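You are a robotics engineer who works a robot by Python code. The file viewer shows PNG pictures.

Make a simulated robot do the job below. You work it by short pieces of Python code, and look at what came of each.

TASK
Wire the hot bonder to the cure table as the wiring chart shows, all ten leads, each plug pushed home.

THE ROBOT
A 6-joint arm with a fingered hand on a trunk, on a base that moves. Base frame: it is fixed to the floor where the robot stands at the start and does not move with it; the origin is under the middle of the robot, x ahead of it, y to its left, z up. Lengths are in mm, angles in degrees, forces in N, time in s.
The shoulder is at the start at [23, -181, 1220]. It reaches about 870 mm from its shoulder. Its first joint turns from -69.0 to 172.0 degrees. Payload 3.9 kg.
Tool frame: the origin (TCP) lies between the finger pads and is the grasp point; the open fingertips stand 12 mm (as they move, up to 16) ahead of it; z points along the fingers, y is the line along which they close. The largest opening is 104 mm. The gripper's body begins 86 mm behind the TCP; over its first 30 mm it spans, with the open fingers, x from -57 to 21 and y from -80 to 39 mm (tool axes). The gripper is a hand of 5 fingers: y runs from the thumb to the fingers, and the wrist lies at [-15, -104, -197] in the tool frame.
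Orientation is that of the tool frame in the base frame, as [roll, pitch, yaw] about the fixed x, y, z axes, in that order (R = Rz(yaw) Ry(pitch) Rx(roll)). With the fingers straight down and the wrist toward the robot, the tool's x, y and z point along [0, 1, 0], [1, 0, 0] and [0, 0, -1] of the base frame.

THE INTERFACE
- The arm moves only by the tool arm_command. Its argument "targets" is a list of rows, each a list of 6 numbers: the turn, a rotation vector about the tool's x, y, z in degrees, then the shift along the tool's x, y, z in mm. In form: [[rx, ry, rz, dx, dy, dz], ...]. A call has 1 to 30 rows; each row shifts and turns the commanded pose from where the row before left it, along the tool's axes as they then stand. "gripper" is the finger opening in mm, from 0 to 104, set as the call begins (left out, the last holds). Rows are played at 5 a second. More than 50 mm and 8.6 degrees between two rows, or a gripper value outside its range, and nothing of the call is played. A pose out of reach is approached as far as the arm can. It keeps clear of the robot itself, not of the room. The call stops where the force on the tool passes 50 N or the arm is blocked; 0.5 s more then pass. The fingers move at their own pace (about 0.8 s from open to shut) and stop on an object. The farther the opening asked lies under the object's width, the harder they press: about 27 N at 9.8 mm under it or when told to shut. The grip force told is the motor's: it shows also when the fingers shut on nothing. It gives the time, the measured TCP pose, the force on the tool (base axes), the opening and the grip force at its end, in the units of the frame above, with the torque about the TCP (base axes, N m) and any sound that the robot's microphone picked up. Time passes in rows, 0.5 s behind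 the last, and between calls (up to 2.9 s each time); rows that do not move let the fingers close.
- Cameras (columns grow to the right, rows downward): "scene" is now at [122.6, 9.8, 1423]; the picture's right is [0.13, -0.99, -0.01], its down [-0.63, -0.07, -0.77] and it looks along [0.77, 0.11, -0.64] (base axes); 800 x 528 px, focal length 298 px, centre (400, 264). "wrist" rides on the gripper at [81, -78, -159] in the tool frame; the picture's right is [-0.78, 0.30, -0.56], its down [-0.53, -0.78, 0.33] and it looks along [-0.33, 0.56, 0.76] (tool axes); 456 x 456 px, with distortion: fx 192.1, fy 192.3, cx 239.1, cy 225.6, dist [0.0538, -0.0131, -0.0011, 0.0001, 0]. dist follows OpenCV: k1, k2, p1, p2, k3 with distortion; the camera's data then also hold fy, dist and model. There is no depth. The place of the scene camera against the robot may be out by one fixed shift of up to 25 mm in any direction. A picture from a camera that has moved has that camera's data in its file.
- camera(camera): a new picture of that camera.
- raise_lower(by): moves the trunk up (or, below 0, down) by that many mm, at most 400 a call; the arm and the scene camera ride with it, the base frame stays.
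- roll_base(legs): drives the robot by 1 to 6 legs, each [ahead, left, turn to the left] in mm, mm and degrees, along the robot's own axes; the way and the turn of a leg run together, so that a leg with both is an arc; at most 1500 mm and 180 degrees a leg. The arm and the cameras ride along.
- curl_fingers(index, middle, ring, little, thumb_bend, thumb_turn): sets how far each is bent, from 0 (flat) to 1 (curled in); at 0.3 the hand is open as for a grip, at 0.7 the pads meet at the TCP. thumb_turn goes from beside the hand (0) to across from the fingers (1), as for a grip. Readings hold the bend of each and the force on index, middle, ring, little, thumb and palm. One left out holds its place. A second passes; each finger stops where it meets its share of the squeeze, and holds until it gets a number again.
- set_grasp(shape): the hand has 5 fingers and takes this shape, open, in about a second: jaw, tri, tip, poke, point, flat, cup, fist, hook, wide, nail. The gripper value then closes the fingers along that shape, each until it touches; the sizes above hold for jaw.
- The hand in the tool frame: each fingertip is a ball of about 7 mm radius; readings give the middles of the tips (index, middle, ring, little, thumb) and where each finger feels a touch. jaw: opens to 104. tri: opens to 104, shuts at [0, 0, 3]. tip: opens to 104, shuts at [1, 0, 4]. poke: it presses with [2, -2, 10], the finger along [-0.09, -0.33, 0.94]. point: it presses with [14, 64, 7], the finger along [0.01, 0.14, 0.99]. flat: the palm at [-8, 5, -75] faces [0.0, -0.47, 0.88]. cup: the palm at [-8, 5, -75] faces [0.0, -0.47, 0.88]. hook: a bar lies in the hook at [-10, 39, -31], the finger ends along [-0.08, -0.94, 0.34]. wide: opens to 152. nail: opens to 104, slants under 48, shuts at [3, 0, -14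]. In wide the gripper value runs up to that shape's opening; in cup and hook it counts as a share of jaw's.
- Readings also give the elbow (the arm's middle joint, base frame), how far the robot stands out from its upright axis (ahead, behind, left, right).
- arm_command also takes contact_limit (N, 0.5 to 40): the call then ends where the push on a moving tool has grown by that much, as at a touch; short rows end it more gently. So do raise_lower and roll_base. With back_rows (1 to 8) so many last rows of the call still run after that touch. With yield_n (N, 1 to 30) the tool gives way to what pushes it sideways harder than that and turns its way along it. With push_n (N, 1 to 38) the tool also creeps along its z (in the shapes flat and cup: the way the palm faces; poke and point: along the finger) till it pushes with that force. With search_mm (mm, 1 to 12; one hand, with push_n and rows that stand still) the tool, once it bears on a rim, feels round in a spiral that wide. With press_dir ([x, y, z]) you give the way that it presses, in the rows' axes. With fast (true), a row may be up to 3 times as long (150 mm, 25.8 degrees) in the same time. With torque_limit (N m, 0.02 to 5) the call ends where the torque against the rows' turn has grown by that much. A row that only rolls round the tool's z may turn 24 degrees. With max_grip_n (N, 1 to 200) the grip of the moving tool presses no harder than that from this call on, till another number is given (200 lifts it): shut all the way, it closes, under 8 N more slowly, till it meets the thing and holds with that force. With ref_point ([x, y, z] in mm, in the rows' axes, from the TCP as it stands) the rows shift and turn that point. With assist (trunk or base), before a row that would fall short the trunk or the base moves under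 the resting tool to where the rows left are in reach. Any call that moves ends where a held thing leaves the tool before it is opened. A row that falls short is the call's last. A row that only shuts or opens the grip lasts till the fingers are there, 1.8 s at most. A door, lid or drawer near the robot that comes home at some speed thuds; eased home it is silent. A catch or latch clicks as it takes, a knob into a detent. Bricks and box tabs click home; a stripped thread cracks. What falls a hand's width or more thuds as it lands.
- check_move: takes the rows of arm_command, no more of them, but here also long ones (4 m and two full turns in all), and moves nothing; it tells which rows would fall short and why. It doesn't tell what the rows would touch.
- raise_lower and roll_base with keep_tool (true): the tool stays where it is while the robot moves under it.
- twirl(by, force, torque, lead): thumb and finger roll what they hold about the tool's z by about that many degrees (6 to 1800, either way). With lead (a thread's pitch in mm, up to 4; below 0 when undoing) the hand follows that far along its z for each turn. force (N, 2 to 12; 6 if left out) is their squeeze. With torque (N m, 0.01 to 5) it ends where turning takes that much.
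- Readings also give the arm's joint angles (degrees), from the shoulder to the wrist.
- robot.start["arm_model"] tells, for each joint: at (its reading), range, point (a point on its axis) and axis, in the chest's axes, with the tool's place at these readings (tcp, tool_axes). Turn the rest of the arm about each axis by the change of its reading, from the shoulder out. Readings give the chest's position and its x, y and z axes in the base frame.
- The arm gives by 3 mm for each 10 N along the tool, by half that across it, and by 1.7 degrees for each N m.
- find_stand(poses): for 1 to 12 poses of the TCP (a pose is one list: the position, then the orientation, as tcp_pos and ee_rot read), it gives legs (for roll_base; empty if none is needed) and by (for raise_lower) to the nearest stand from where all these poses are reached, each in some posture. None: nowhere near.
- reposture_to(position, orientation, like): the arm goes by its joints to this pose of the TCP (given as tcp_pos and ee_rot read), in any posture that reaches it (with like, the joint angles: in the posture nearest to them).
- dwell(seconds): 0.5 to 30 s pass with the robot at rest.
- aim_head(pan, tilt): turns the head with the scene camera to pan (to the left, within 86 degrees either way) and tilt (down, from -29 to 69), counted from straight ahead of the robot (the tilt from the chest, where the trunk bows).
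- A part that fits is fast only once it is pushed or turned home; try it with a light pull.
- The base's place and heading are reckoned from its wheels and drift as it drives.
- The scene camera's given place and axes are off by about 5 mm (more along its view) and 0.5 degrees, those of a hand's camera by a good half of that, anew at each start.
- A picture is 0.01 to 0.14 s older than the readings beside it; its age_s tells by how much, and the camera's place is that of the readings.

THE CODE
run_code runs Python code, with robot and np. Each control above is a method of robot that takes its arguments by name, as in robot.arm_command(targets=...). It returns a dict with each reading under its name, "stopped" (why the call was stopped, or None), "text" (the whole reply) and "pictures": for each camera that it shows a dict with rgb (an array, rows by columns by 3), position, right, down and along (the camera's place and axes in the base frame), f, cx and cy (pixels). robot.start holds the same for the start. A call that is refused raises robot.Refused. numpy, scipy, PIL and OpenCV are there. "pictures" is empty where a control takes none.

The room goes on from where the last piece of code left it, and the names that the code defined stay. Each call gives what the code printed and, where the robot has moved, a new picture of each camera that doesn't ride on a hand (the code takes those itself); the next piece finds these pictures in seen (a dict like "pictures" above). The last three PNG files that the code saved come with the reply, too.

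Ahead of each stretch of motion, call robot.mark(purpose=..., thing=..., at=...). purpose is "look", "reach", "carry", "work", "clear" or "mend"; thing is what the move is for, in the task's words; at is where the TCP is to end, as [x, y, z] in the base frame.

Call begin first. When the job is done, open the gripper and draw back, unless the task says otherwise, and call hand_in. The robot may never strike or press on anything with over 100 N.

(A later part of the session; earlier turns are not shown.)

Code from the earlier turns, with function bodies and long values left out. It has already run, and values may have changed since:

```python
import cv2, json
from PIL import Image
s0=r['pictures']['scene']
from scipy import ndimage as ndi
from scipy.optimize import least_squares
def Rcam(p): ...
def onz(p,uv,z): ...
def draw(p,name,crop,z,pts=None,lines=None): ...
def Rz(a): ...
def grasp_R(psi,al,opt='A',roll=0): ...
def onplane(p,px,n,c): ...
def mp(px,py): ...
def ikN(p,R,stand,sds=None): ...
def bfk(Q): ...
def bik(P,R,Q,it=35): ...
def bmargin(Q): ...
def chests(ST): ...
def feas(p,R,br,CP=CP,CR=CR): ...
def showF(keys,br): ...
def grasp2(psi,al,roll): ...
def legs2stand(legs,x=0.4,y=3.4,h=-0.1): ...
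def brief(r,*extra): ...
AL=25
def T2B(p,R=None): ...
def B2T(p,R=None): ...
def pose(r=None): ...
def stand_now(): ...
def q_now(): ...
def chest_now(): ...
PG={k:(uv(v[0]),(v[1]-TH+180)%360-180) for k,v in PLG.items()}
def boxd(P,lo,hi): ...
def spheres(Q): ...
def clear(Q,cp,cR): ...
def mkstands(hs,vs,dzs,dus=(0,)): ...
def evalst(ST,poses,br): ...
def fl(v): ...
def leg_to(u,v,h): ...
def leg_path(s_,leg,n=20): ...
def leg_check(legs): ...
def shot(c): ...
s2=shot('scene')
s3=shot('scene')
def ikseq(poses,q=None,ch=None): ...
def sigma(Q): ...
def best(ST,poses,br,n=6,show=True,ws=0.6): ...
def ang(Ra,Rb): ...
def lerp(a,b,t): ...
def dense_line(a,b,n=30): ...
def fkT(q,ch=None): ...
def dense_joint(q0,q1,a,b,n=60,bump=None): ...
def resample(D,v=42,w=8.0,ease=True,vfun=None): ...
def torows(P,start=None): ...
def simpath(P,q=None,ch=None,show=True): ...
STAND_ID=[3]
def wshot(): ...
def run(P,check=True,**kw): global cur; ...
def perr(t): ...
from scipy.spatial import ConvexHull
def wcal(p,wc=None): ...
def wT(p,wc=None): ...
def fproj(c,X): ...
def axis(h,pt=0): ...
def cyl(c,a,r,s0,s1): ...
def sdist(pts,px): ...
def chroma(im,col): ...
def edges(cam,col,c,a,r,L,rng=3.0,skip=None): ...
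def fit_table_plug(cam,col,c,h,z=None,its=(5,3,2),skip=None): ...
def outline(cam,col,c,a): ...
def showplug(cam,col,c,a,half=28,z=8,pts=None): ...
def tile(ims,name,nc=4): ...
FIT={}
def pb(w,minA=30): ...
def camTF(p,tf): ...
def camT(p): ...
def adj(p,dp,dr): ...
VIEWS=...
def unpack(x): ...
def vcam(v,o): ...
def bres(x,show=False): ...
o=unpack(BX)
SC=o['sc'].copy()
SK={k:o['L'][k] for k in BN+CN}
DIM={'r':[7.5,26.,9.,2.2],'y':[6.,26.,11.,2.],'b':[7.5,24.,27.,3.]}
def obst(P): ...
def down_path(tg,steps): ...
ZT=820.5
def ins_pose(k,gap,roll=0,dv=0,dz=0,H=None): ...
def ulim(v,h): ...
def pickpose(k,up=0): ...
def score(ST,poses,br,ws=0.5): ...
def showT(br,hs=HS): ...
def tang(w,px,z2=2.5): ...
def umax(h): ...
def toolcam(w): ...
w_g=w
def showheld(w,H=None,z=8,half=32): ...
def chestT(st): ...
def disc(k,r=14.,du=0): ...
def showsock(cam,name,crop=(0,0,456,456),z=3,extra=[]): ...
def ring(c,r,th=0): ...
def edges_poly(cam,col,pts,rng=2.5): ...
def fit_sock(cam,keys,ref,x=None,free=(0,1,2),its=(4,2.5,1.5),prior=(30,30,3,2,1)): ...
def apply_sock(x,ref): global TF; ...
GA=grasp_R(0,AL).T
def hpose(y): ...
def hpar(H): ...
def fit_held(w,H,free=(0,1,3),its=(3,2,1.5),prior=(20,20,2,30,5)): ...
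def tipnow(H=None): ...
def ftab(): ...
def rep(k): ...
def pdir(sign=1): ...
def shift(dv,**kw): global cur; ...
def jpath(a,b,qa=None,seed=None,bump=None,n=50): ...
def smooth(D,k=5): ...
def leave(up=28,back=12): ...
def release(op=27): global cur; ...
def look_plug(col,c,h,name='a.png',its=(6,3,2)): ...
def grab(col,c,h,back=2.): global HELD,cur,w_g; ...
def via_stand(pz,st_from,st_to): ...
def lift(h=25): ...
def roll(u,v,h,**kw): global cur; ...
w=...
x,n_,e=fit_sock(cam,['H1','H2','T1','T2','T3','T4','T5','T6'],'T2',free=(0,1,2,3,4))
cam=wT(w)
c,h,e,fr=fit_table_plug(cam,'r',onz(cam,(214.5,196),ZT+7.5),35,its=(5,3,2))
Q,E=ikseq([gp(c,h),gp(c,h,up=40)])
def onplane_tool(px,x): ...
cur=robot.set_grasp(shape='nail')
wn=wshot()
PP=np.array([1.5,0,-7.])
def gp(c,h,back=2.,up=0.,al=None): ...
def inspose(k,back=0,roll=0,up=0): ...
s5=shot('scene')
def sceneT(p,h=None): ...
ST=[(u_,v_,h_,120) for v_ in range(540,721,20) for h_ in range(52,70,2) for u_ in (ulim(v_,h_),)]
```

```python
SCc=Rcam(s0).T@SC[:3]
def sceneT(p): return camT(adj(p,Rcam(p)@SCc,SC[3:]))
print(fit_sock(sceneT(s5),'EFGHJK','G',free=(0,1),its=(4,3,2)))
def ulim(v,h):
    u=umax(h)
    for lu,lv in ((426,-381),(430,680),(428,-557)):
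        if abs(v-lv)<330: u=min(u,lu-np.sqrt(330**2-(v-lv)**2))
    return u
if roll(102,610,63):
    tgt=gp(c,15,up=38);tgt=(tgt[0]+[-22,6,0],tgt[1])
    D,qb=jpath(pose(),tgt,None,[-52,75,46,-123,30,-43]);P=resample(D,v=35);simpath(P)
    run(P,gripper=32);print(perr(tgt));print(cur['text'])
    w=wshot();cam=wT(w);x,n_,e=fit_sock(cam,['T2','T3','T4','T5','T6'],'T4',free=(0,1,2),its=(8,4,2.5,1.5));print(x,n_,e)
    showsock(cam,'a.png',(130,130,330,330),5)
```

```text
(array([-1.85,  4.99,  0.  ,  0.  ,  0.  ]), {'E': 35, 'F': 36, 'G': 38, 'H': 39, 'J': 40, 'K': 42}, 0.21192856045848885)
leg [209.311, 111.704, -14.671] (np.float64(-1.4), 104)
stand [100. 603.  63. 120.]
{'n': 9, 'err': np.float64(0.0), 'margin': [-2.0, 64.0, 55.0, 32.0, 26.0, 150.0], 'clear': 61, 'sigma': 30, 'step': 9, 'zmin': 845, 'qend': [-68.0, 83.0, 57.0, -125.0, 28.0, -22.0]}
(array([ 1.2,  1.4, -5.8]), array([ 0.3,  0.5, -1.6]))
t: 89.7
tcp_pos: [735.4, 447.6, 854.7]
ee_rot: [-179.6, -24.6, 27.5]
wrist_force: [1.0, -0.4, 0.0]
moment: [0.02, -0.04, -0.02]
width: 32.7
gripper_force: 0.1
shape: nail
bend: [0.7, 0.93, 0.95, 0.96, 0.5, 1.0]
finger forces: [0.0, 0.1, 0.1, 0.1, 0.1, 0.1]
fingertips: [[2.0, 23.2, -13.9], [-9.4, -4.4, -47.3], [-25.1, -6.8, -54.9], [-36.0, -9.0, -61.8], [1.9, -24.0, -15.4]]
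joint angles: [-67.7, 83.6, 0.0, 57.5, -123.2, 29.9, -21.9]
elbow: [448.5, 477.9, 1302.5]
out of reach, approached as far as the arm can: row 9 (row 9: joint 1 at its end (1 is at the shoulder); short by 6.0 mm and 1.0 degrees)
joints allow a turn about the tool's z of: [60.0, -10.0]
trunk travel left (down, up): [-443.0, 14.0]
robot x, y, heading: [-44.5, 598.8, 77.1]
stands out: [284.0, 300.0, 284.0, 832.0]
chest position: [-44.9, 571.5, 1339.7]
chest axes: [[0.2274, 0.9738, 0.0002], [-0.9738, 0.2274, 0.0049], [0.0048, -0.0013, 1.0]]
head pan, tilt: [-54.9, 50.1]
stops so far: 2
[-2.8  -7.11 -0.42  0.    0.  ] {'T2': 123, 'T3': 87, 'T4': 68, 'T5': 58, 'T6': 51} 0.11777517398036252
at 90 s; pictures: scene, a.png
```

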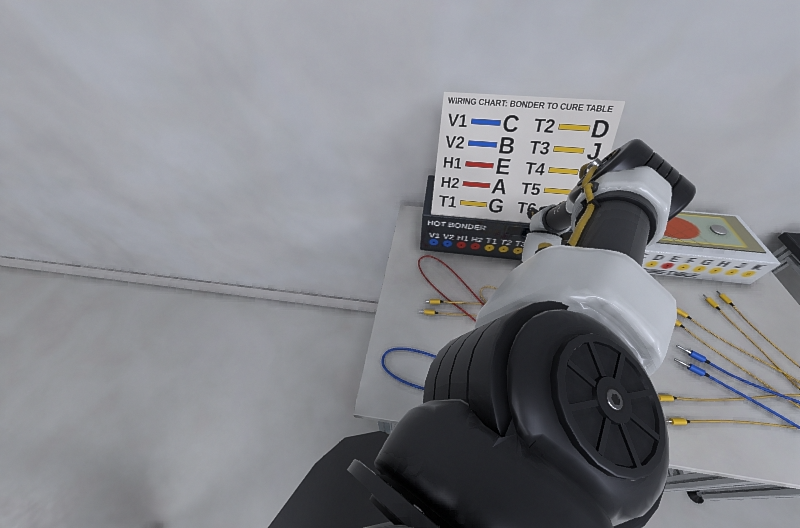

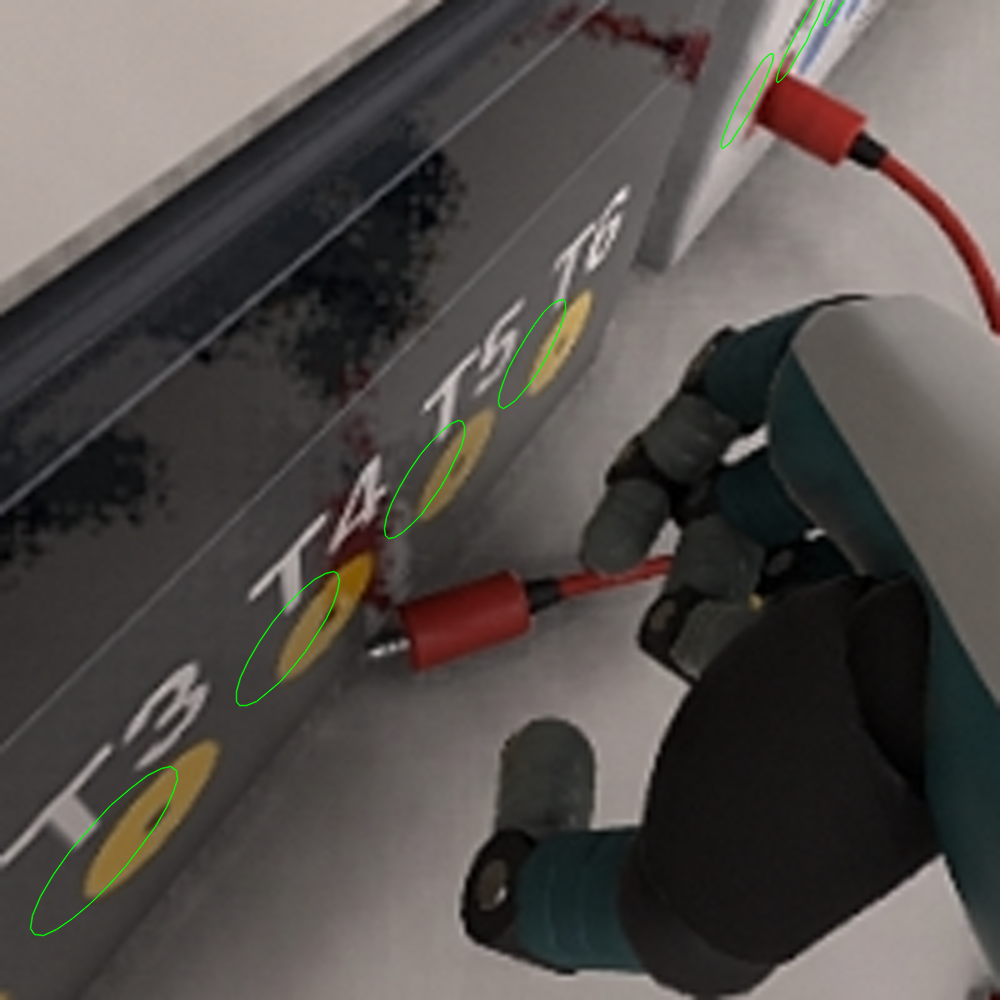

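```python
apply_sock(x,'T4');cam=wT(w);tc=toolcam(w);ex=np.array([1.,0,0])
print('thumb IP',onplane(tc,(228.4,306.4),ex,11),'index DIP',onplane(tc,(255,223),ex,9),'index PIP',onplane(tc,(273,200),ex,10),'mid DIP',onplane(tc,(261.5,254.5),ex,-1))
print('tips seen',onplane(tc,(253.5,236.5),ex,2),onplane(tc,(239,282.5),ex,2))
c,h,e,fr=fit_table_plug(cam,'r',onz(cam,(223,253.5),ZT+7.5),55,its=(4,3,2));print(c,h,e,fr,stand_now())
draw(cam,'a.png',(200,190,300,330),7,fproj(tc,np.array(cur['fingertips'])[[0,4]]),outline(cam,'r',c,axis(h)));
PP=np.array([2,0,-14.5])
for hh in (5,10,15):
    Q,E=ikseq([gp(c,hh,up=18),gp(c,hh)]);print(hh,Q.round(),E,sigma(Q),clear(Q,*chest_now()))
print(pose()[0]+pose()[1]@PP)
```

```text
thumb IP [ 11.  -47.8 -29.5] index DIP [  9.    31.97 -25.23] index PIP [ 10.    49.55 -46.13] mid DIP [ -1.    -0.06 -34.89]
tips seen [  2.    23.01 -18.05] [  2.   -24.51 -17.96]
[842.09 260.18 828.  ] 55.74085147608756 0.13349781029454277 1.0 (np.float64(100.90493411148756), np.float64(604.0579983298846), np.float64(63.2931738460436), 119.29999999999995)
5 [[ -35.   68.   40. -131.   42.  -44.]
 [ -28.   65.   35. -136.   41.  -48.]] [0.   0.04] [47.3  44.44] [12.53  3.56]
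10 [[ -39.   69.   42. -130.   37.  -45.]
 [ -32.   65.   37. -134.   37.  -49.]] [0.   0.05] [44.12 42.14] [18.98  8.82]
15 [[ -43.   70.   43. -129.   32.  -46.]
 [ -35.   66.   38. -133.   32.  -51.]] [0. 0.] [38.64 37.31] [25.39 13.12]
[818.11 270.01 868.72]
at 90 s; pictures: a.png
```

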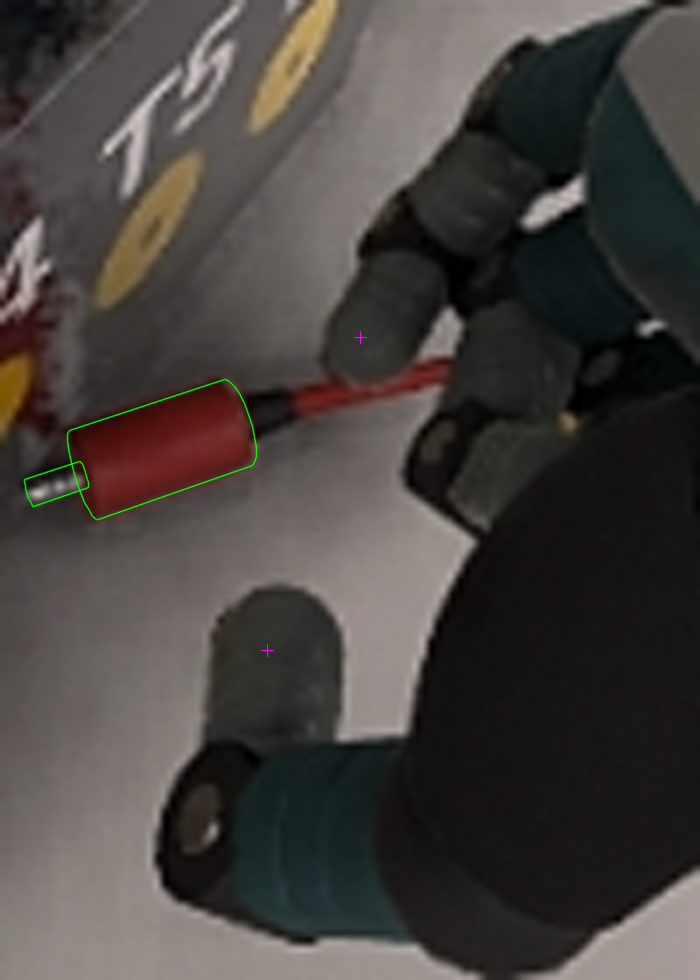

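```python
def touch_down(tg):
    a=pose();mid=(tg[0]+[0,0,16],tg[1])
    P=resample(dense_line(a,mid,10),v=16,ease=False)+down_path(tg,[9,4.5,2.5,1.2,0,-1,-2,-3]);Q,inf=simpath(P,show=False)
    assert min(inf['margin'])>2 and inf['err']<1,inf
    run(P,contact_limit=3);p,R=pose();print('down: err',perr(tg),'tips',(p+np.array(cur['fingertips'])[[0,4]]@R.T).round(1).tolist(),cur.get('touch'))
def ddir(): return fl(pose()[1].T@np.array([0,0,-1.]))
def gstate(): print('t',cur['t'],'z',round(pose()[0][2],1),'w',cur['width'],'grip',cur['gripper_force'],cur['finger forces'],'tips',cur['fingertips'][0],cur['fingertips'][4],'touch',cur.get('touch'),'F',ftab().round(1),cur['stopped'])
tg=gp(c,18,back=0);tg=(tg[0]-1.0*axis(h),tg[1])
touch_down(tg);wa=wshot()
cur=robot.arm_command(targets=[[0]*6]*2,gripper=0,max_grip_n=6,push_n=3,press_dir=ddir());gstate()
wb=wshot();Image.fromarray(np.hstack([draw(wa,None,(190,200,300,320),8),draw(wb,None,(190,200,300,320),8)])).save('a.png')
```

```text
STOP stopped in row 11: the force on the tool changed by as much as was asked; the commanded pose now lies on the row's line, as far along as the tool got
down: err (array([-2.5,  0.5, -2.3]), array([-0.1, -0.2,  0. ])) tips [[846.4, 237.9, 826.7], [831.1, 282.6, 827.9]] [None, [-9.3, 13.3, -23.5], None, None, [-1.7, -26.2, -8.6]]
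t 94.6 z 813.4 w 21.5 grip 6.4 [2.0, 0.1, 0.0, 0.0, 1.6, 0.1] tips [2.3, 19.1, -13.0] [3.1, -17.2, -15.2] touch [[-0.7, 14.4, -10.8], None, None, None, [2.3, -16.7, -7.5]] F [-0.   0.3  2.7] None
at 95 s; pictures: scene, a.png
```

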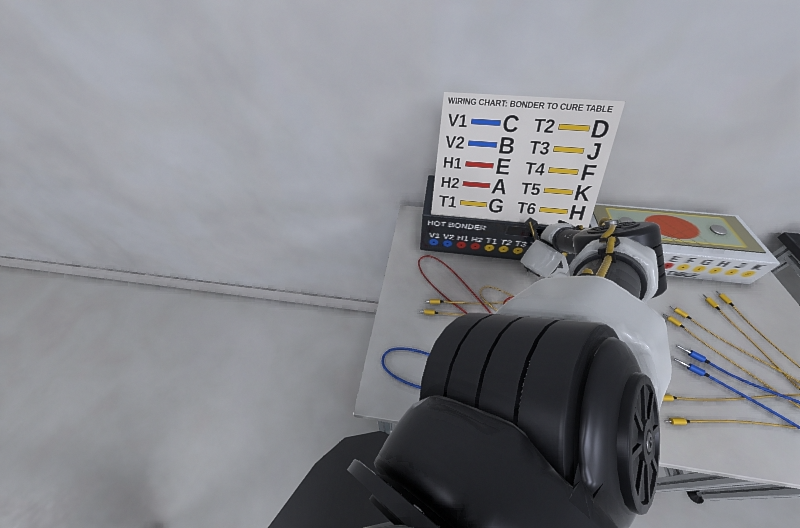

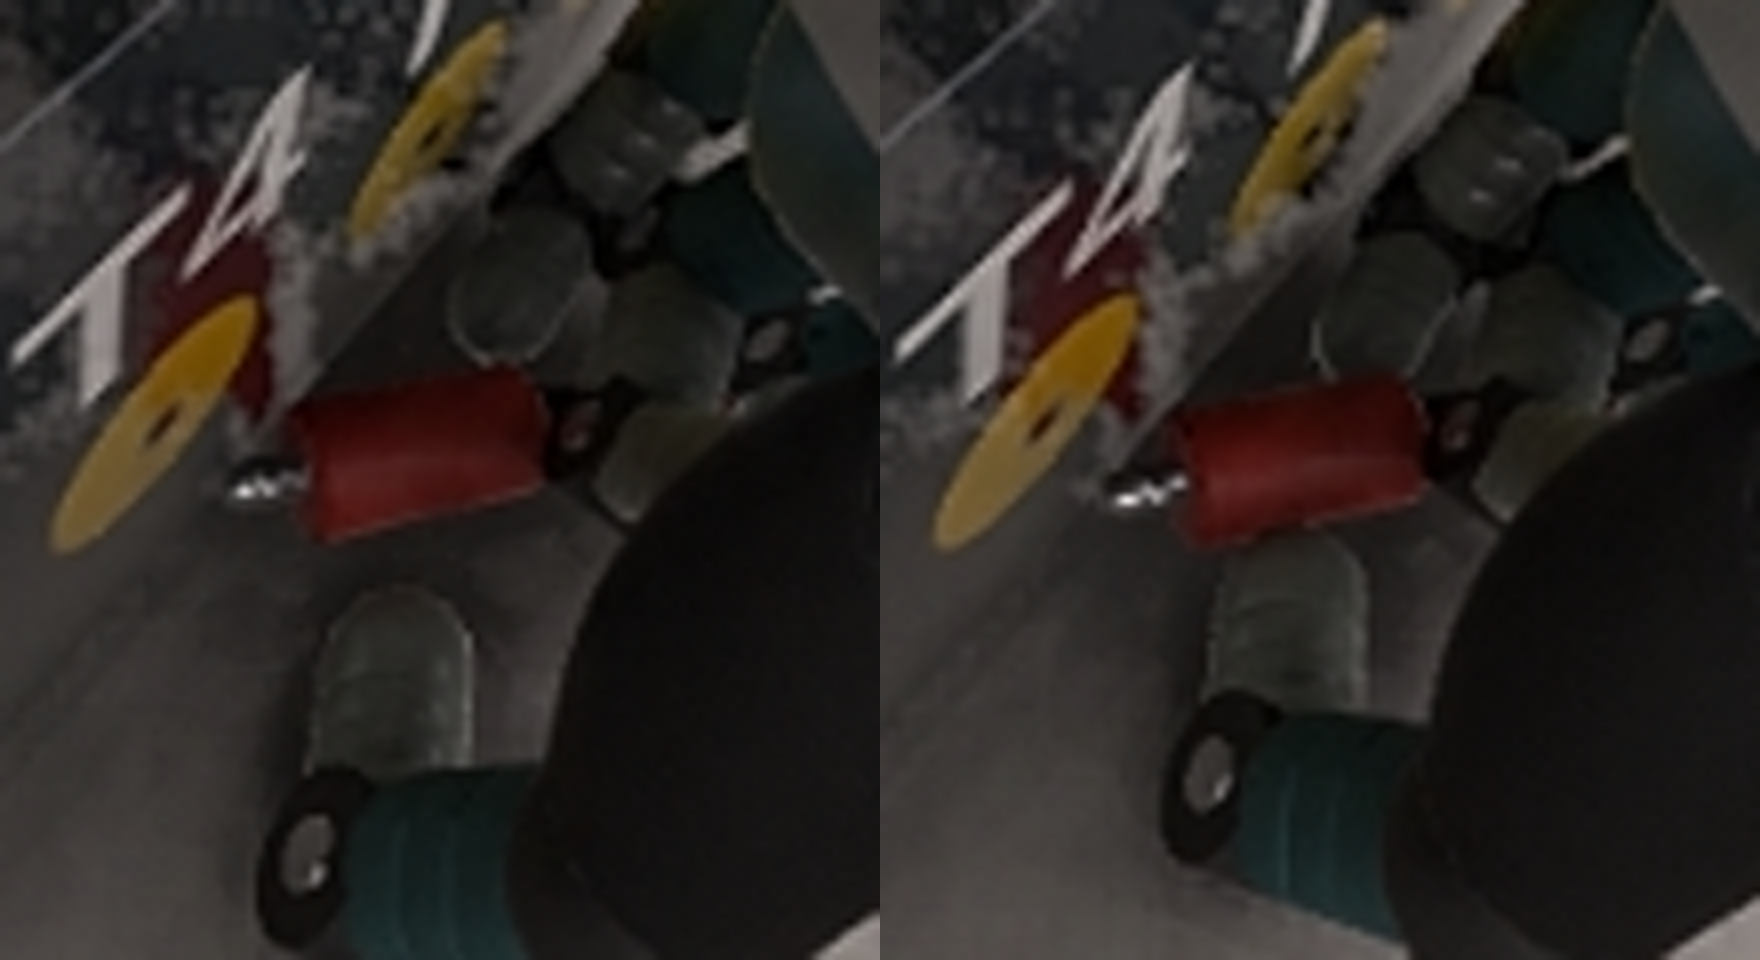

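```python
def about_pp(dp,dh):
    p,R=pose();c_=p+R@PP;R2=Rz(dh)@R;return (c_+dp-R2@PP,R2)
t1=about_pp(np.array([-16,0,3.]),0);t2=about_pp(np.array([-40,4,3.]),-36)
P=resample(smooth(dense_line(pose(),t1,8)+dense_line(t1,t2,12)[1:],3),v=10,w=7);Q,inf=simpath(P)
if min(inf['margin'])>2:
    run(P,max_grip_n=9);gstate()
    wb=wshot();draw(wb,'a.png',(170,180,310,330),7);
```

```text
{'n': 9, 'err': np.float64(0.0), 'margin': [25.0, 80.0, 35.0, 27.0, 54.0, 122.0], 'clear': 10, 'sigma': 35, 'step': 6, 'zmin': 814, 'qend': [-23.0, 64.0, 37.0, -137.0, 61.0, -32.0]}
t 97.5 z 817.9 w 14.4 grip 3.8 [2.3, 0.0, 0.0, 0.0, 2.4, 0.1] tips [3.3, 13.3, -13.8] [2.0, -14.0, -15.7] touch [[0.8, 9.9, -14.9], None, None, None, [4.7, -9.1, -14.4]] F [-0.2 -0.  -0.4] None
at 98 s; pictures: scene, a.png
```

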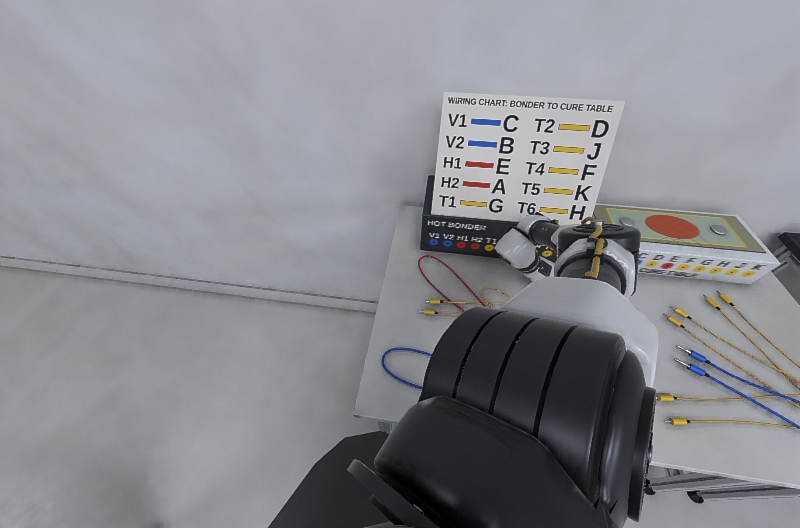

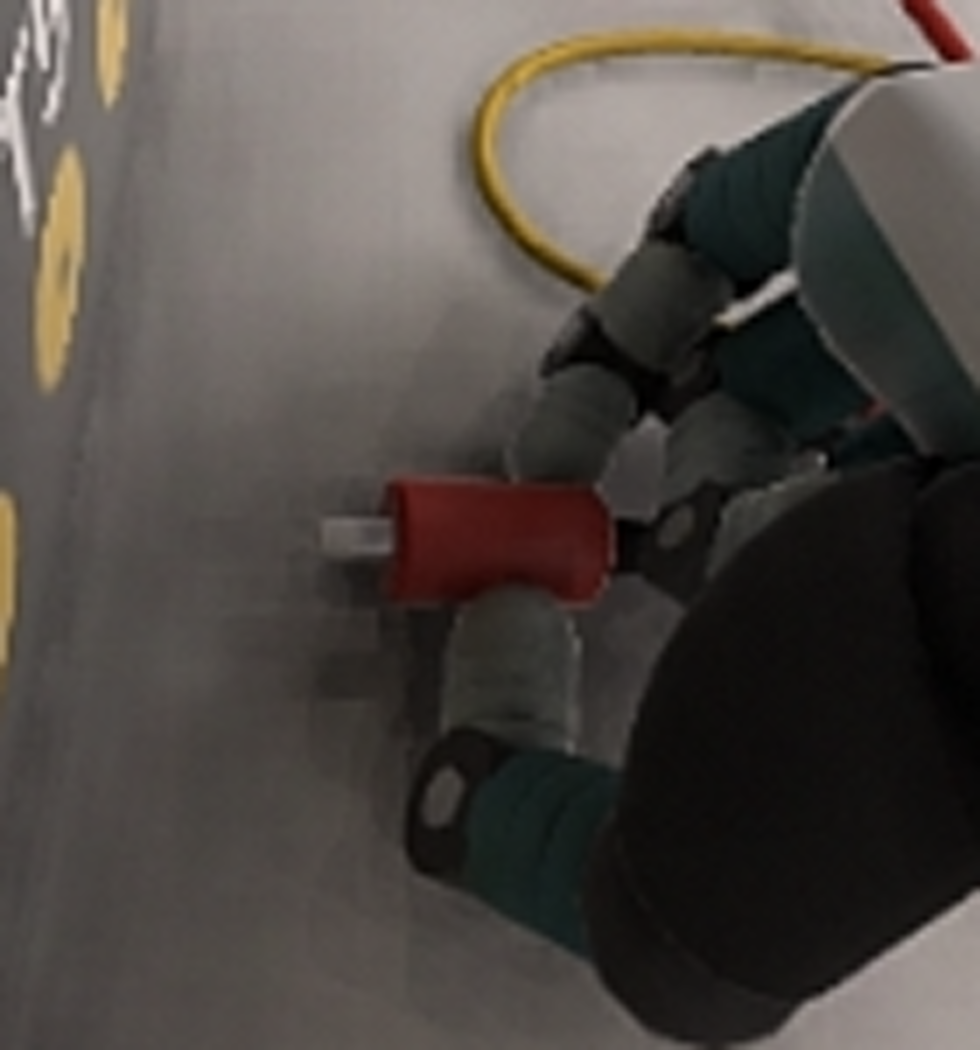

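```python
cur=robot.arm_command(targets=[[0]*6]*2,gripper=0,max_grip_n=200);gstate()
wb=wshot();draw(wb,'a.png',(170,180,310,330),7);
```

```text
t 102.4 z 817.9 w 11.2 grip 12.7 [9.1, 0.1, 0.1, 0.1, 9.4, 0.0] tips [3.0, 12.7, -13.8] [2.8, -12.1, -15.9] touch [[2.3, 8.0, -14.6], None, None, None, [5.2, -6.3, -15.3]] F [-0.2  0.1 -0.4] None
at 103 s; pictures: scene, a.png
```

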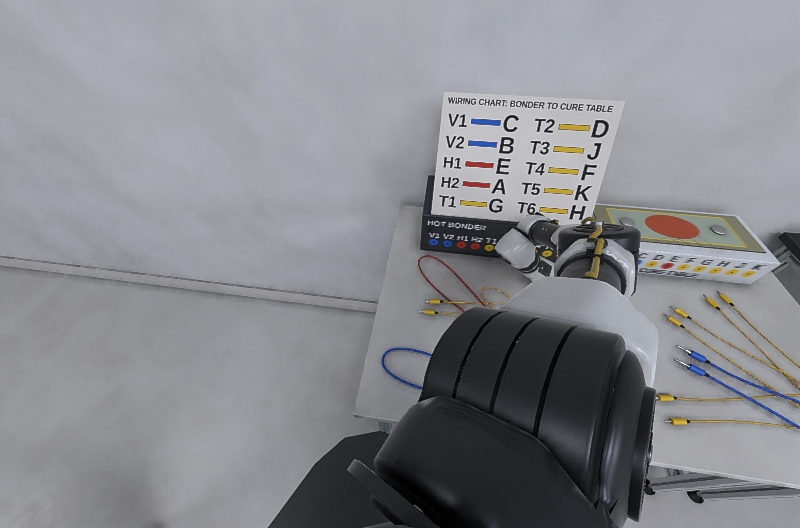

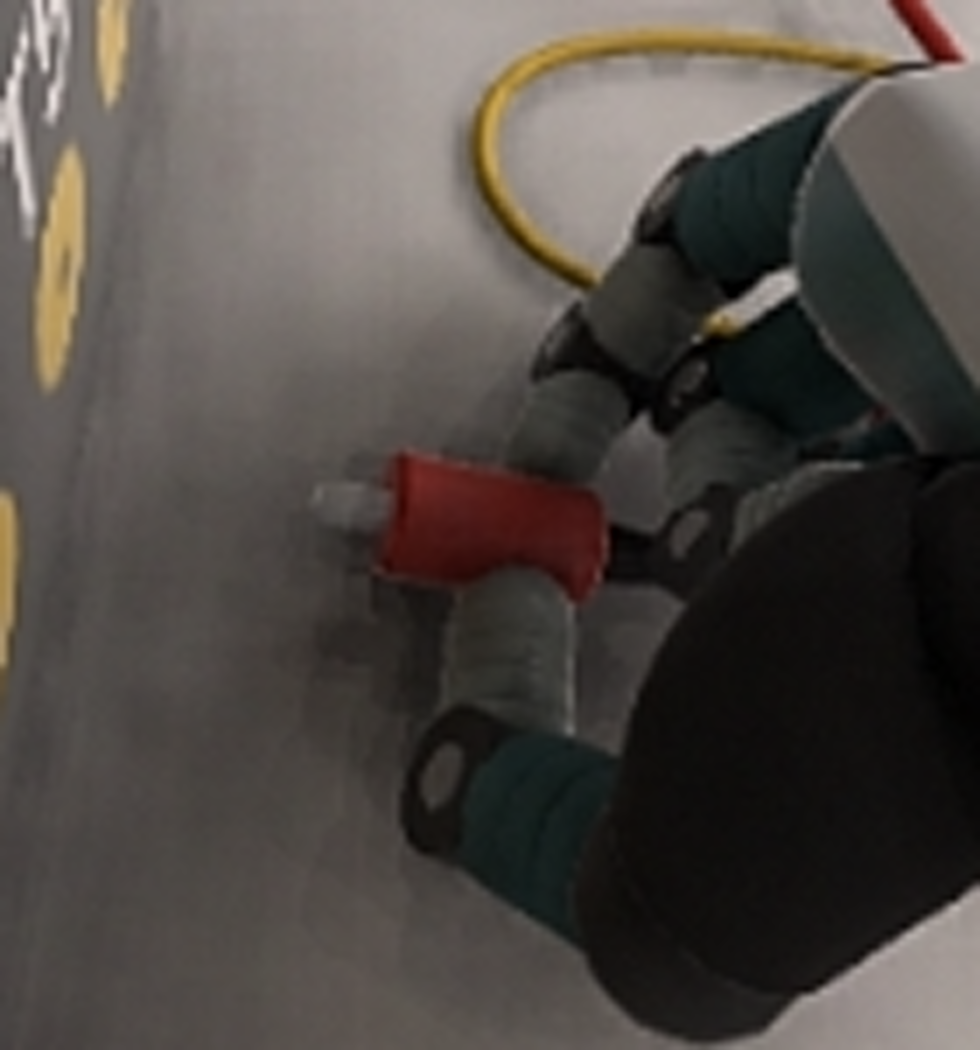

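```python
def fit_held(w,H,free=(0,1,3),its=(3,2,1.5),prior=(20,20,2,30,5),tips=None):
    cam=toolcam(w);col=H['col'];r,L=DIM[col][:2];y0=hpar(H);y=y0.copy();free=list(free)
    T=np.array(w['r']['fingertips'])[[0,4]];tp=fproj(cam,T)
    def skip(e): return np.linalg.norm(e-tp[1])<12.0
    for rg in its:
        c,a=hpose(y);e,nb=edges(cam,col,c,a,r,L,rg,skip)
        def rs(v):
            z=y.copy();z[free]=v;c,a=hpose(z);return np.r_[sdist(fproj(cam,cyl(c,a,r,-L/2,L/2)),e),0.3*((z-y0)/np.array(prior))[free]]
        g=least_squares(rs,y[free],loss='cauchy',f_scale=0.25*rg);y[free]=g.x
    c,a=hpose(y);return dict(col=col,c=c,a=a),y,float(np.median(np.abs(g.fun))),e
DIM['r'][1]=26.5
mid=np.mean([cur['touch'][0],cur['touch'][4]],0);y=np.r_[GA.T@mid+[5,0,0],10,0];print(y)
H=dict(col='r');H['c'],H['a']=hpose(y)
HELD,y,e,_=fit_held(wb,H,its=(4,3,2,1.5));print(y,e,fit_held(wb,HELD,free=(0,1,3,4),prior=(20,20,2,30,30))[1:3])
i0=showheld(wb)
D0,a,qa=lift(22);tgt=ins_pose('H2',45,dz=4);D1,qb=jpath(a,tgt,qa,[-21,67,72,-148,80,-24],bump=[-4,2,2,0,0,0]);P=resample(smooth(D0+D1[1:]),v=30);Q,inf=simpath(P)
print(np.array([p+R@PP for p,R in P]).round())
if min(inf['margin'])>2:
    robot.mark(purpose='carry',thing='red lead plug to bonder socket H2',at=fl(T2B(ins_pose('H2',-9)[0])))
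    run(P);gstate();print(perr(tgt));w=wshot();cam=wT(w)
    H1,y,e,_=fit_held(w,HELD);print(y,e,fit_held(w,H1,free=(0,1,3,4),prior=(20,20,2,30,30))[1:3])
    print(fit_sock(cam,['V2','H1','H2','T1','T2','T3'],'H2',free=(0,1,2,3)))
    tile([i0,showheld(w,H1)],'a.png',2);showsock(cam,'b.png',(60,130,330,400),4)
```

```text
[ 2.08 -0.85 15.13 10.    0.  ]
[ 0.58 -0.21 15.13 10.29  0.  ] 0.2020680713484495 (array([ 0.49, -0.24, 15.13, 11.96,  3.33]), 0.177886871110573)
{'n': 9, 'err': np.float64(0.0), 'margin': [34.0, 78.0, 41.0, 14.0, 27.0, 143.0], 'clear': 19, 'sigma': 47, 'step': 6, 'zmin': 833, 'qend': [-14.0, 63.0, 67.0, -150.0, 88.0, -21.0]}
[[798. 267. 847.]
 [793. 293. 853.]
 [788. 321. 853.]
 [785. 349. 854.]
 [784. 376. 856.]
 [784. 404. 858.]
 [784. 432. 862.]
 [785. 451. 866.]
 [785. 459. 868.]]
t 106.9 z 852.0 w 10.5 grip 11.7 [9.7, 0.0, 0.0, 0.1, 9.8, 0.0] tips [2.8, 12.0, -13.2] [2.1, -13.7, -16.1] touch [[3.1, 7.9, -15.1], None, None, None, [3.3, -7.0, -15.4]] F [0.7 0.6 0.2] None
(array([-0.3,  0.1, -1.7]), array([-0.1, -0.5, -0.2]))
[-0.31  0.35 15.13  5.96 -0.  ] 0.17958824562305153 (array([-0.4 ,  0.33, 15.13,  7.1 ,  2.48]), 0.18697781658158874)
(array([ 1.99,  0.69, -0.12, -1.29,  0.  ]), {'V2': 124, 'H1': 87, 'H2': 69, 'T1': 59, 'T2': 51, 'T3': 47}, 0.09572736349602451)
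at 108 s; pictures: scene, a.png, b.png
```

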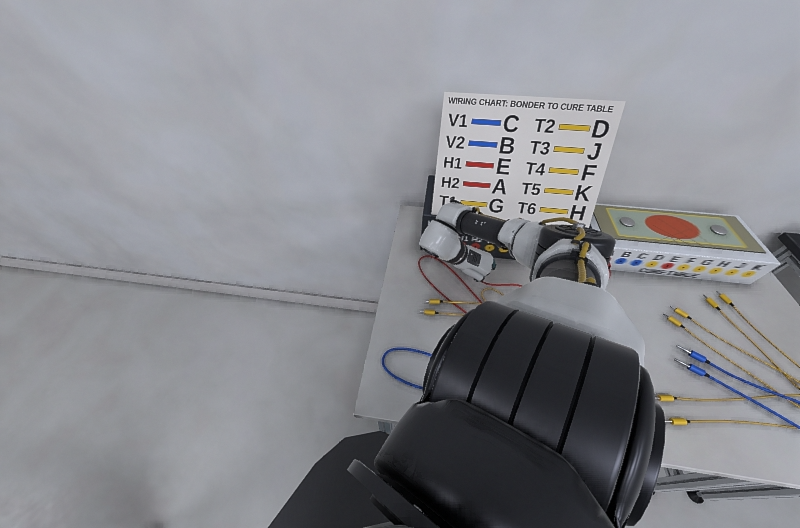

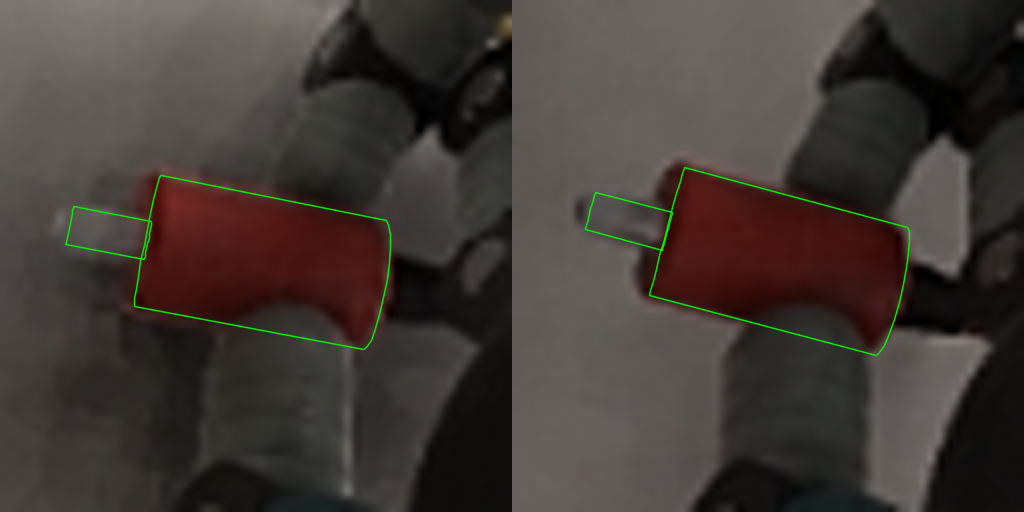

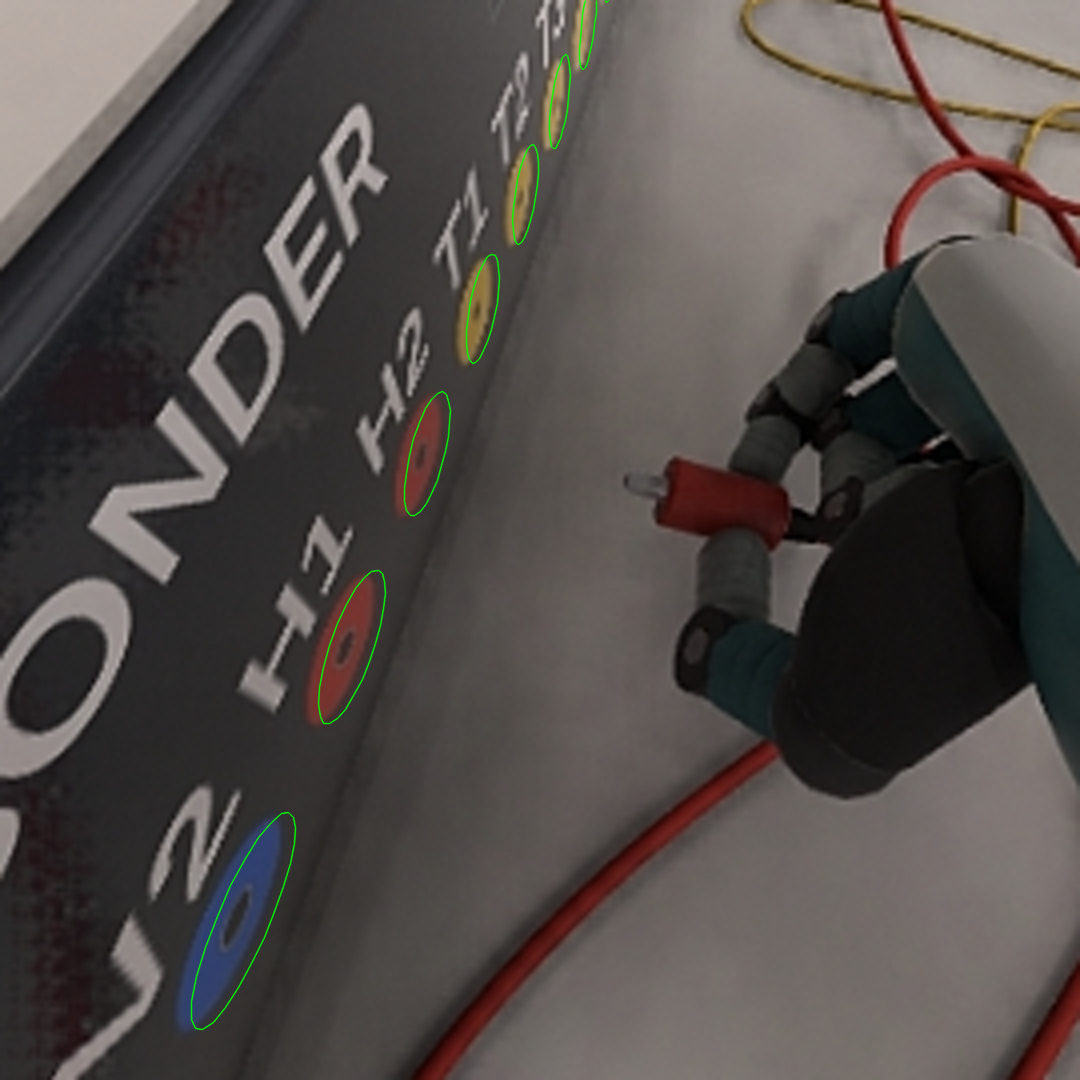

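```python
def wavg(n=6):
    ps=[shot('wrist') for i in range(n)];p=ps[-1];p['rgb']=np.clip(np.mean([q['rgb'].astype(float) for q in ps],0)+0.5,0,255).astype(np.uint8)
    print('pose spread',np.ptp([q['position'] for q in ps],axis=0),'noise',np.std(ps[0]['rgb'].astype(float)-ps[1]['rgb'])/1.41)
    p['r']={k:cur[k] for k in('tcp_pos','ee_rot','fingertips','width','robot x, y, heading','t')};p['sid']=STAND_ID[0];return p
wv=wavg()
def zoom(w,crop,z=16,gain=2.0):
    x0,y0,x1,y1=crop;im=np.clip(w['rgb'][y0:y1,x0:x1].astype(float)*gain,0,255).astype(np.uint8)
    return cv2.resize(im,None,fx=z,fy=z,interpolation=cv2.INTER_LANCZOS4)
Image.fromarray(np.hstack([zoom(wv,(212,232,272,280),15),zoom(w_g,(210,238,270,286),15,1.3)])).save('a.png')
```

```text
pose spread [0. 0. 0.] noise 1.2665611653501703
at 113 s; pictures: a.png
```

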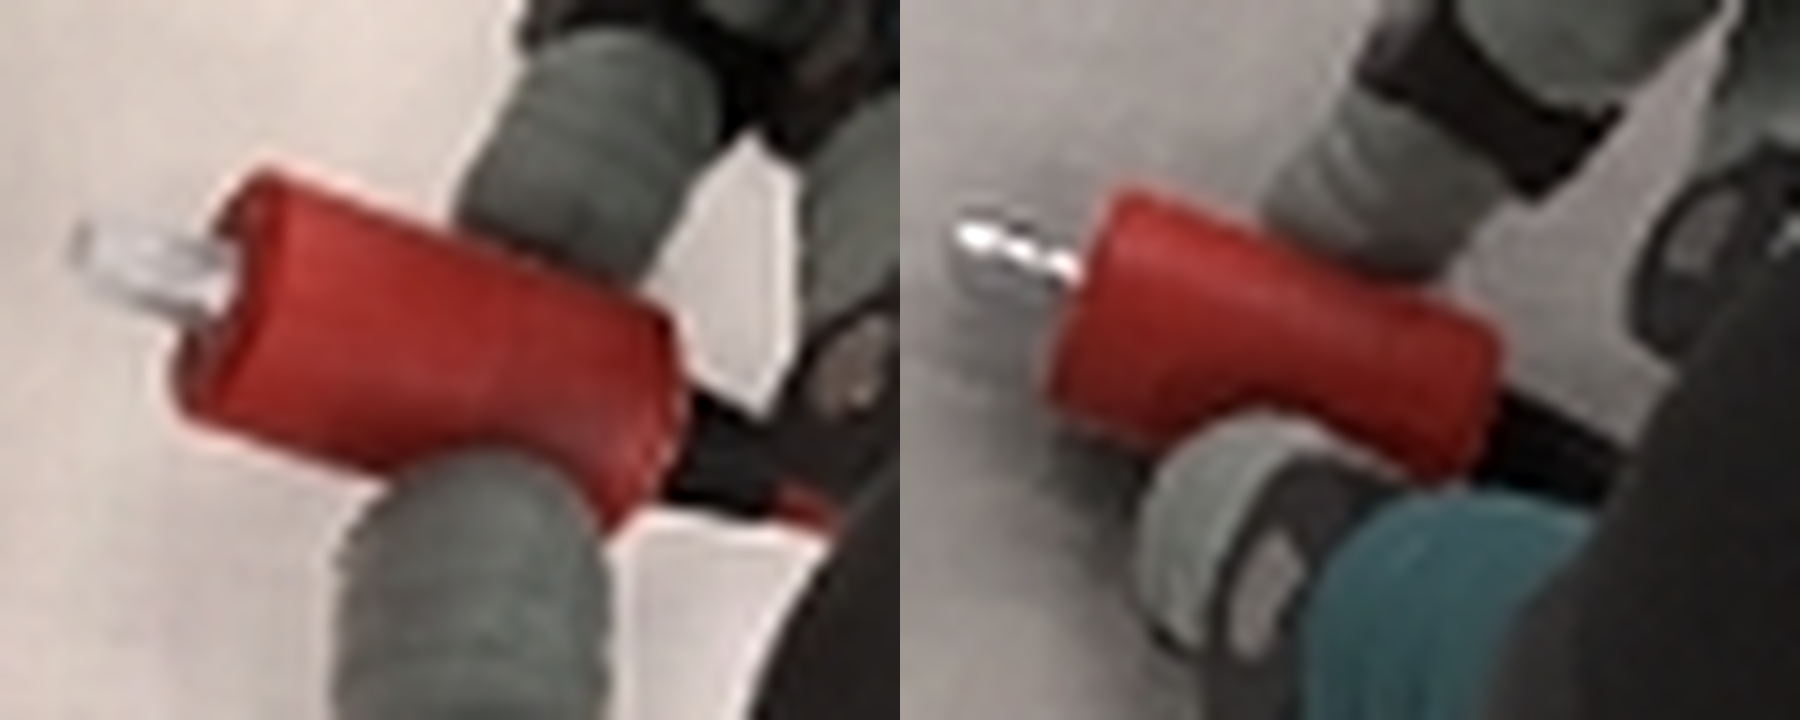

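```python
CHN={'r':1,'y':2,'b':0}
def edges(cam,col,c,a,r,L,rng=3.0,skip=None):
    pts=fproj(cam,cyl(c,a,r,-L/2,L/2));H=ConvexHull(pts);V=pts[H.vertices];V=np.r_[V,V[:1]]
    seg=np.diff(V,axis=0);ln=np.linalg.norm(seg,axis=1);S=np.r_[0,np.cumsum(ln)];ss=np.arange(0,S[-1],0.7);i=np.searchsorted(S,ss,'right')-1
    t=seg[i]/ln[i,None];b=V[i]+t*(ss-S[i])[:,None];n=np.c_[t[:,1],-t[:,0]]
    im=cam['rgb'].astype(float);ch=im[...,CHN[col]];cr=chroma(cam['rgb'],col)/(im.mean(2)+12)
    o=np.arange(-rng-3,rng+3.01,0.25);X=b[:,None]+n[:,None]*o[None,:,None]
    pr=ndi.map_coordinates(ch,[X[...,1],X[...,0]],order=1,mode='nearest');pc=ndi.map_coordinates(cr,[X[...,1],X[...,0]],order=1,mode='nearest')
    fg=np.percentile(pc[:,:8],70);out=[];k=4;Hh,Ww=ch.shape
    pl,prad=DIM[col][2:];pin=fproj(cam,cyl(c,a,prad+0.6,L/2,L/2+pl));tail=fproj(cam,cyl(c,a,3.6,-L/2-8,-L/2))
    bad=(sdist(pin,b)<0.7)|(sdist(tail,b)<0.7)
    for j in range(len(b)):
        p=pr[j]
        if bad[j] or not(3<b[j,0]<Ww-4 and 3<b[j,1]<Hh-4): continue
        g=p[2*k:]-p[:-2*k];wgt=np.exp(-0.5*(o[k:-k]/(1.3*rng))**2);wgt[:6]=0;wgt[-6:]=0;m=np.argmax(g*wgt)+k
        if m<9 or m>len(p)-10: continue
        lo=p[m-7:m-3].mean();hi=p[m+4:m+8].mean()
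        if hi-lo<14 or pc[j,m-9:m-4].mean()<0.45*fg or pc[j,m+6:m+10].mean()>0.3*fg or fg<0.25: continue
        lv=(hi+lo)/2;cand=[q for q in range(m-4,m+4) if p[q]<lv<=p[q+1]]
        if not cand: continue
        q=cand[0];e=b[j]+n[j]*(o[q]+0.25*(lv-p[q])/(p[q+1]-p[q]))
        if skip is None or not skip(e): out.append(e)
    return np.array(out).reshape(-1,2),len(b)
EO=[]
for it in range(2):
  EO=[]
  for n in ('wB','wC'):
    cam=vcam(VIEWS[n],o)
    for k,px in VIEWS[n][4].items():
        if k not in PG: continue
        c_,h_=FIT[n,k];c_,h_,e,fr=fit_table_plug(cam,k[0],c_,h_,its=(2,1.5));E_,_=edges(cam,k[0],c_,axis(h_),*DIM[k[0]][:2],1.5)
        if fr>0.35: EO.append((n,k,cam,c_,h_,E_))
  for col in 'ryb':
    sel=[e for e in EO if e[1][0]==col]
    def rs(x): return np.concatenate([sdist(fproj(e[2],cyl(np.r_[x[2+3*i:4+3*i],ZT+x[0]],axis(x[4+3*i]),x[0],-x[1]/2,x[1]/2)),e[5]) for i,e in enumerate(sel)])
    g=least_squares(rs,np.r_[DIM[col][:2],np.concatenate([np.r_[e[3][:2],e[4]] for e in sel])],loss='cauchy',f_scale=0.4);DIM[col][:2]=g.x[:2].round(2).tolist();print(col,len(sel),g.x[:2],np.median(np.abs(g.fun)))
pr5=(20,20,2,30,30)
H2_,y,e,E_=fit_held(wv,H1,free=(0,1,3,4),prior=pr5,its=(3,2,1.5,1.5));print('now',y,e,len(E_))
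H3,y3,e,E3=fit_held(wv,H2_,free=(0,1,2,3,4),prior=(20,20,10,30,30),its=(1.5,1.5));print('now, height free',y3,e)
yy=np.array([3.2,-1.3,-5.1,0,0]);Ht=dict(col='r');Ht['c'],Ht['a']=hpose(yy);Ht,y2,e,E2=fit_held(w_g,Ht,free=(0,1,3,4),prior=pr5);print('grasp 2',y2,e)
tile([showplug(toolcam(wv),'r',H2_['c'],H2_['a'],28,14,E_),showplug(toolcam(w_g),'r',Ht['c'],Ht['a'],28,14,E2)],'a.png',2)
```

```text
r 6 [ 7.65 27.09] 0.13423050274302284
y 11 [ 6.49 25.7 ] 0.22168687574713886
b 4 [ 7.68 27.03] 0.11677118712931467
r 6 [ 7.67 27.09] 0.14260339941506217
y 11 [ 6.64 24.95] 0.23249862955734102
b 4 [ 7.72 26.98] 0.1209543088491678
now [ 0.59  0.08 15.13 12.07 18.5 ] 0.059356019923058057 69
now, height free [ 0.57  0.46 15.91 13.06 20.24] 0.0654791259176335
grasp 2 [ 2.6  -1.14 -5.1  -3.56 -6.96] 0.12073626324129805
at 113 s; pictures: a.png
```

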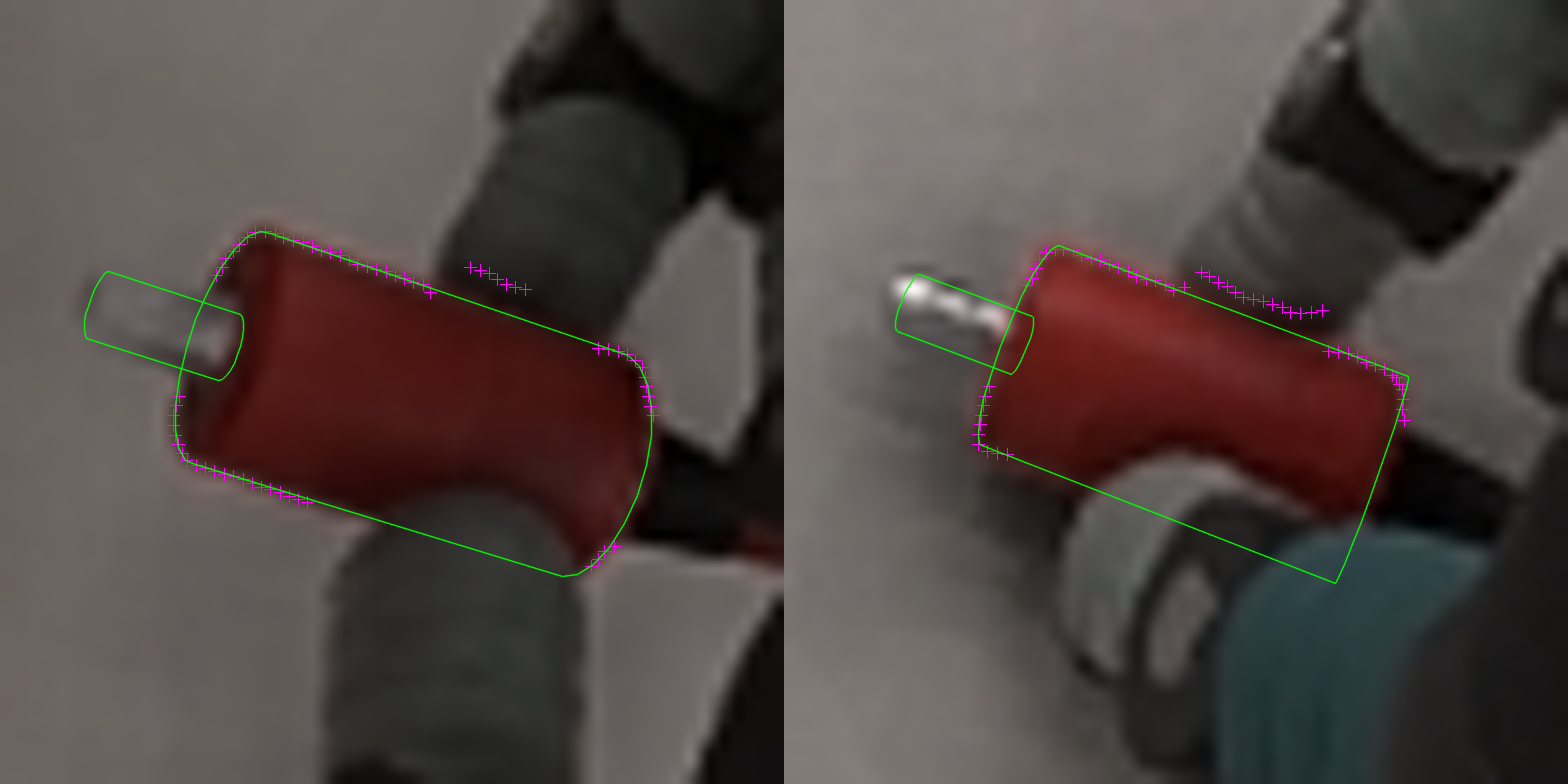

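```python
DIM['r'][:2]=[7.65,27.];DIM['b'][:2]=[7.7,27.];DIM['y'][:2]=[6.3,26.5]
x,_,_=fit_sock(wT(wv),['V2','H1','H2','T1','T2','T3'],'H2',free=(0,1,2));print(x);apply_sock(x,'H2')
PP=np.array([2.5,0,-14.7])
def gp(c,h,back=2.,up=0.,al=None):
    R=grasp_R(h,AL if al is None else al);return (np.r_[np.array(c)[:2],ZT+7.3+up]-back*axis(h)-R@PP,R)
p,R=pose();c_=p+R@PP;hh=np.degrees(np.arctan2(R[1,0],R[0,0]));tg=gp(c_,hh,back=0);print(c_,hh)
robot.mark(purpose='mend',thing='red plug tipped in the pinch',at=fl(T2B(tg[0])))
P=down_path(tg,[30,18,10,6]);simpath(P);run(P);gstate()
run(down_path(tg,[4.5,3,2,1,0,-1,-2,-3]),contact_limit=3.5,max_grip_n=3);gstate()
def held_report(H,name='a.png'):
    w=wshot();mid=np.mean([cur['touch'][0],cur['touch'][4]],0) if cur.get('touch') and cur['touch'][0] and cur['touch'][4] else PP
    y=hpar(H);H=dict(H);H['c'],H['a']=hpose(y);H1,y1,e1,E1=fit_held(w,H,its=(4,2.5,1.5));H2,y2,e2,E2=fit_held(w,H1,free=(0,1,3,4),prior=pr5,its=(2,1.5))
    print('held',y1.round(1),round(e1,2),'| pitch free',y2.round(1),round(e2,2),'| contacts mid',(GA.T@mid).round(1))
    Image.fromarray(np.hstack([showplug(toolcam(w),H['col'],H1['c'],H1['a'],28,14,E1),zoom(w,(214,228,270,284),14,1.6)])).save(name);return H1,w
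y=hpar(H2_);y[4]=0;y[3]=8;H=dict(col='r');H['c'],H['a']=hpose(y);H1,w=held_report(H)
```

```text
[ 1.7   0.8  -0.05  0.    0.  ]
[783.35 458.4  866.34] -10.453808742459064
{'n': 4, 'err': np.float64(0.0), 'margin': [54.0, 80.0, 59.0, 7.0, 28.0, 148.0], 'clear': 30, 'sigma': 64, 'step': 3, 'zmin': 819, 'qend': [-9.0, 57.0, 61.0, -157.0, 85.0, -24.0]}
t 115.1 z 819.4 w 10.4 grip 12.4 [9.6, 0.1, 0.1, 0.1, 9.7, 0.0] tips [2.8, 12.0, -13.2] [2.1, -13.7, -16.1] touch [[3.6, 7.8, -14.7], None, None, None, [3.3, -6.7, -14.5]] F [ 0.  -0.2 -1. ] None
STOP stopped in row 7: the force on the tool changed by as much as was asked; the commanded pose now lies on the row's line, as far along as the tool got
t 117.7 z 813.2 w 12.3 grip 2.8 [3.0, 0.0, 0.0, 0.0, 3.2, 0.0] tips [3.6, 13.3, -13.5] [1.7, -13.8, -14.8] touch [[2.4, 7.4, -14.6], None, None, None, [3.1, -9.8, -13.0]] F [ 0.4 -0.2  1.3] stopped in row 7: the force on the tool changed by as much as was asked; the commanded pose now lies on the row's line, as far along as the tool got
held [ 1.3  2.3 15.1 12.1  0. ] 0.18 | pitch free [ 1.4  2.1 15.1 11.8 -2.8] 0.12 | contacts mid [-3.3  1.2 13.7]
at 118 s; pictures: scene, a.png
```

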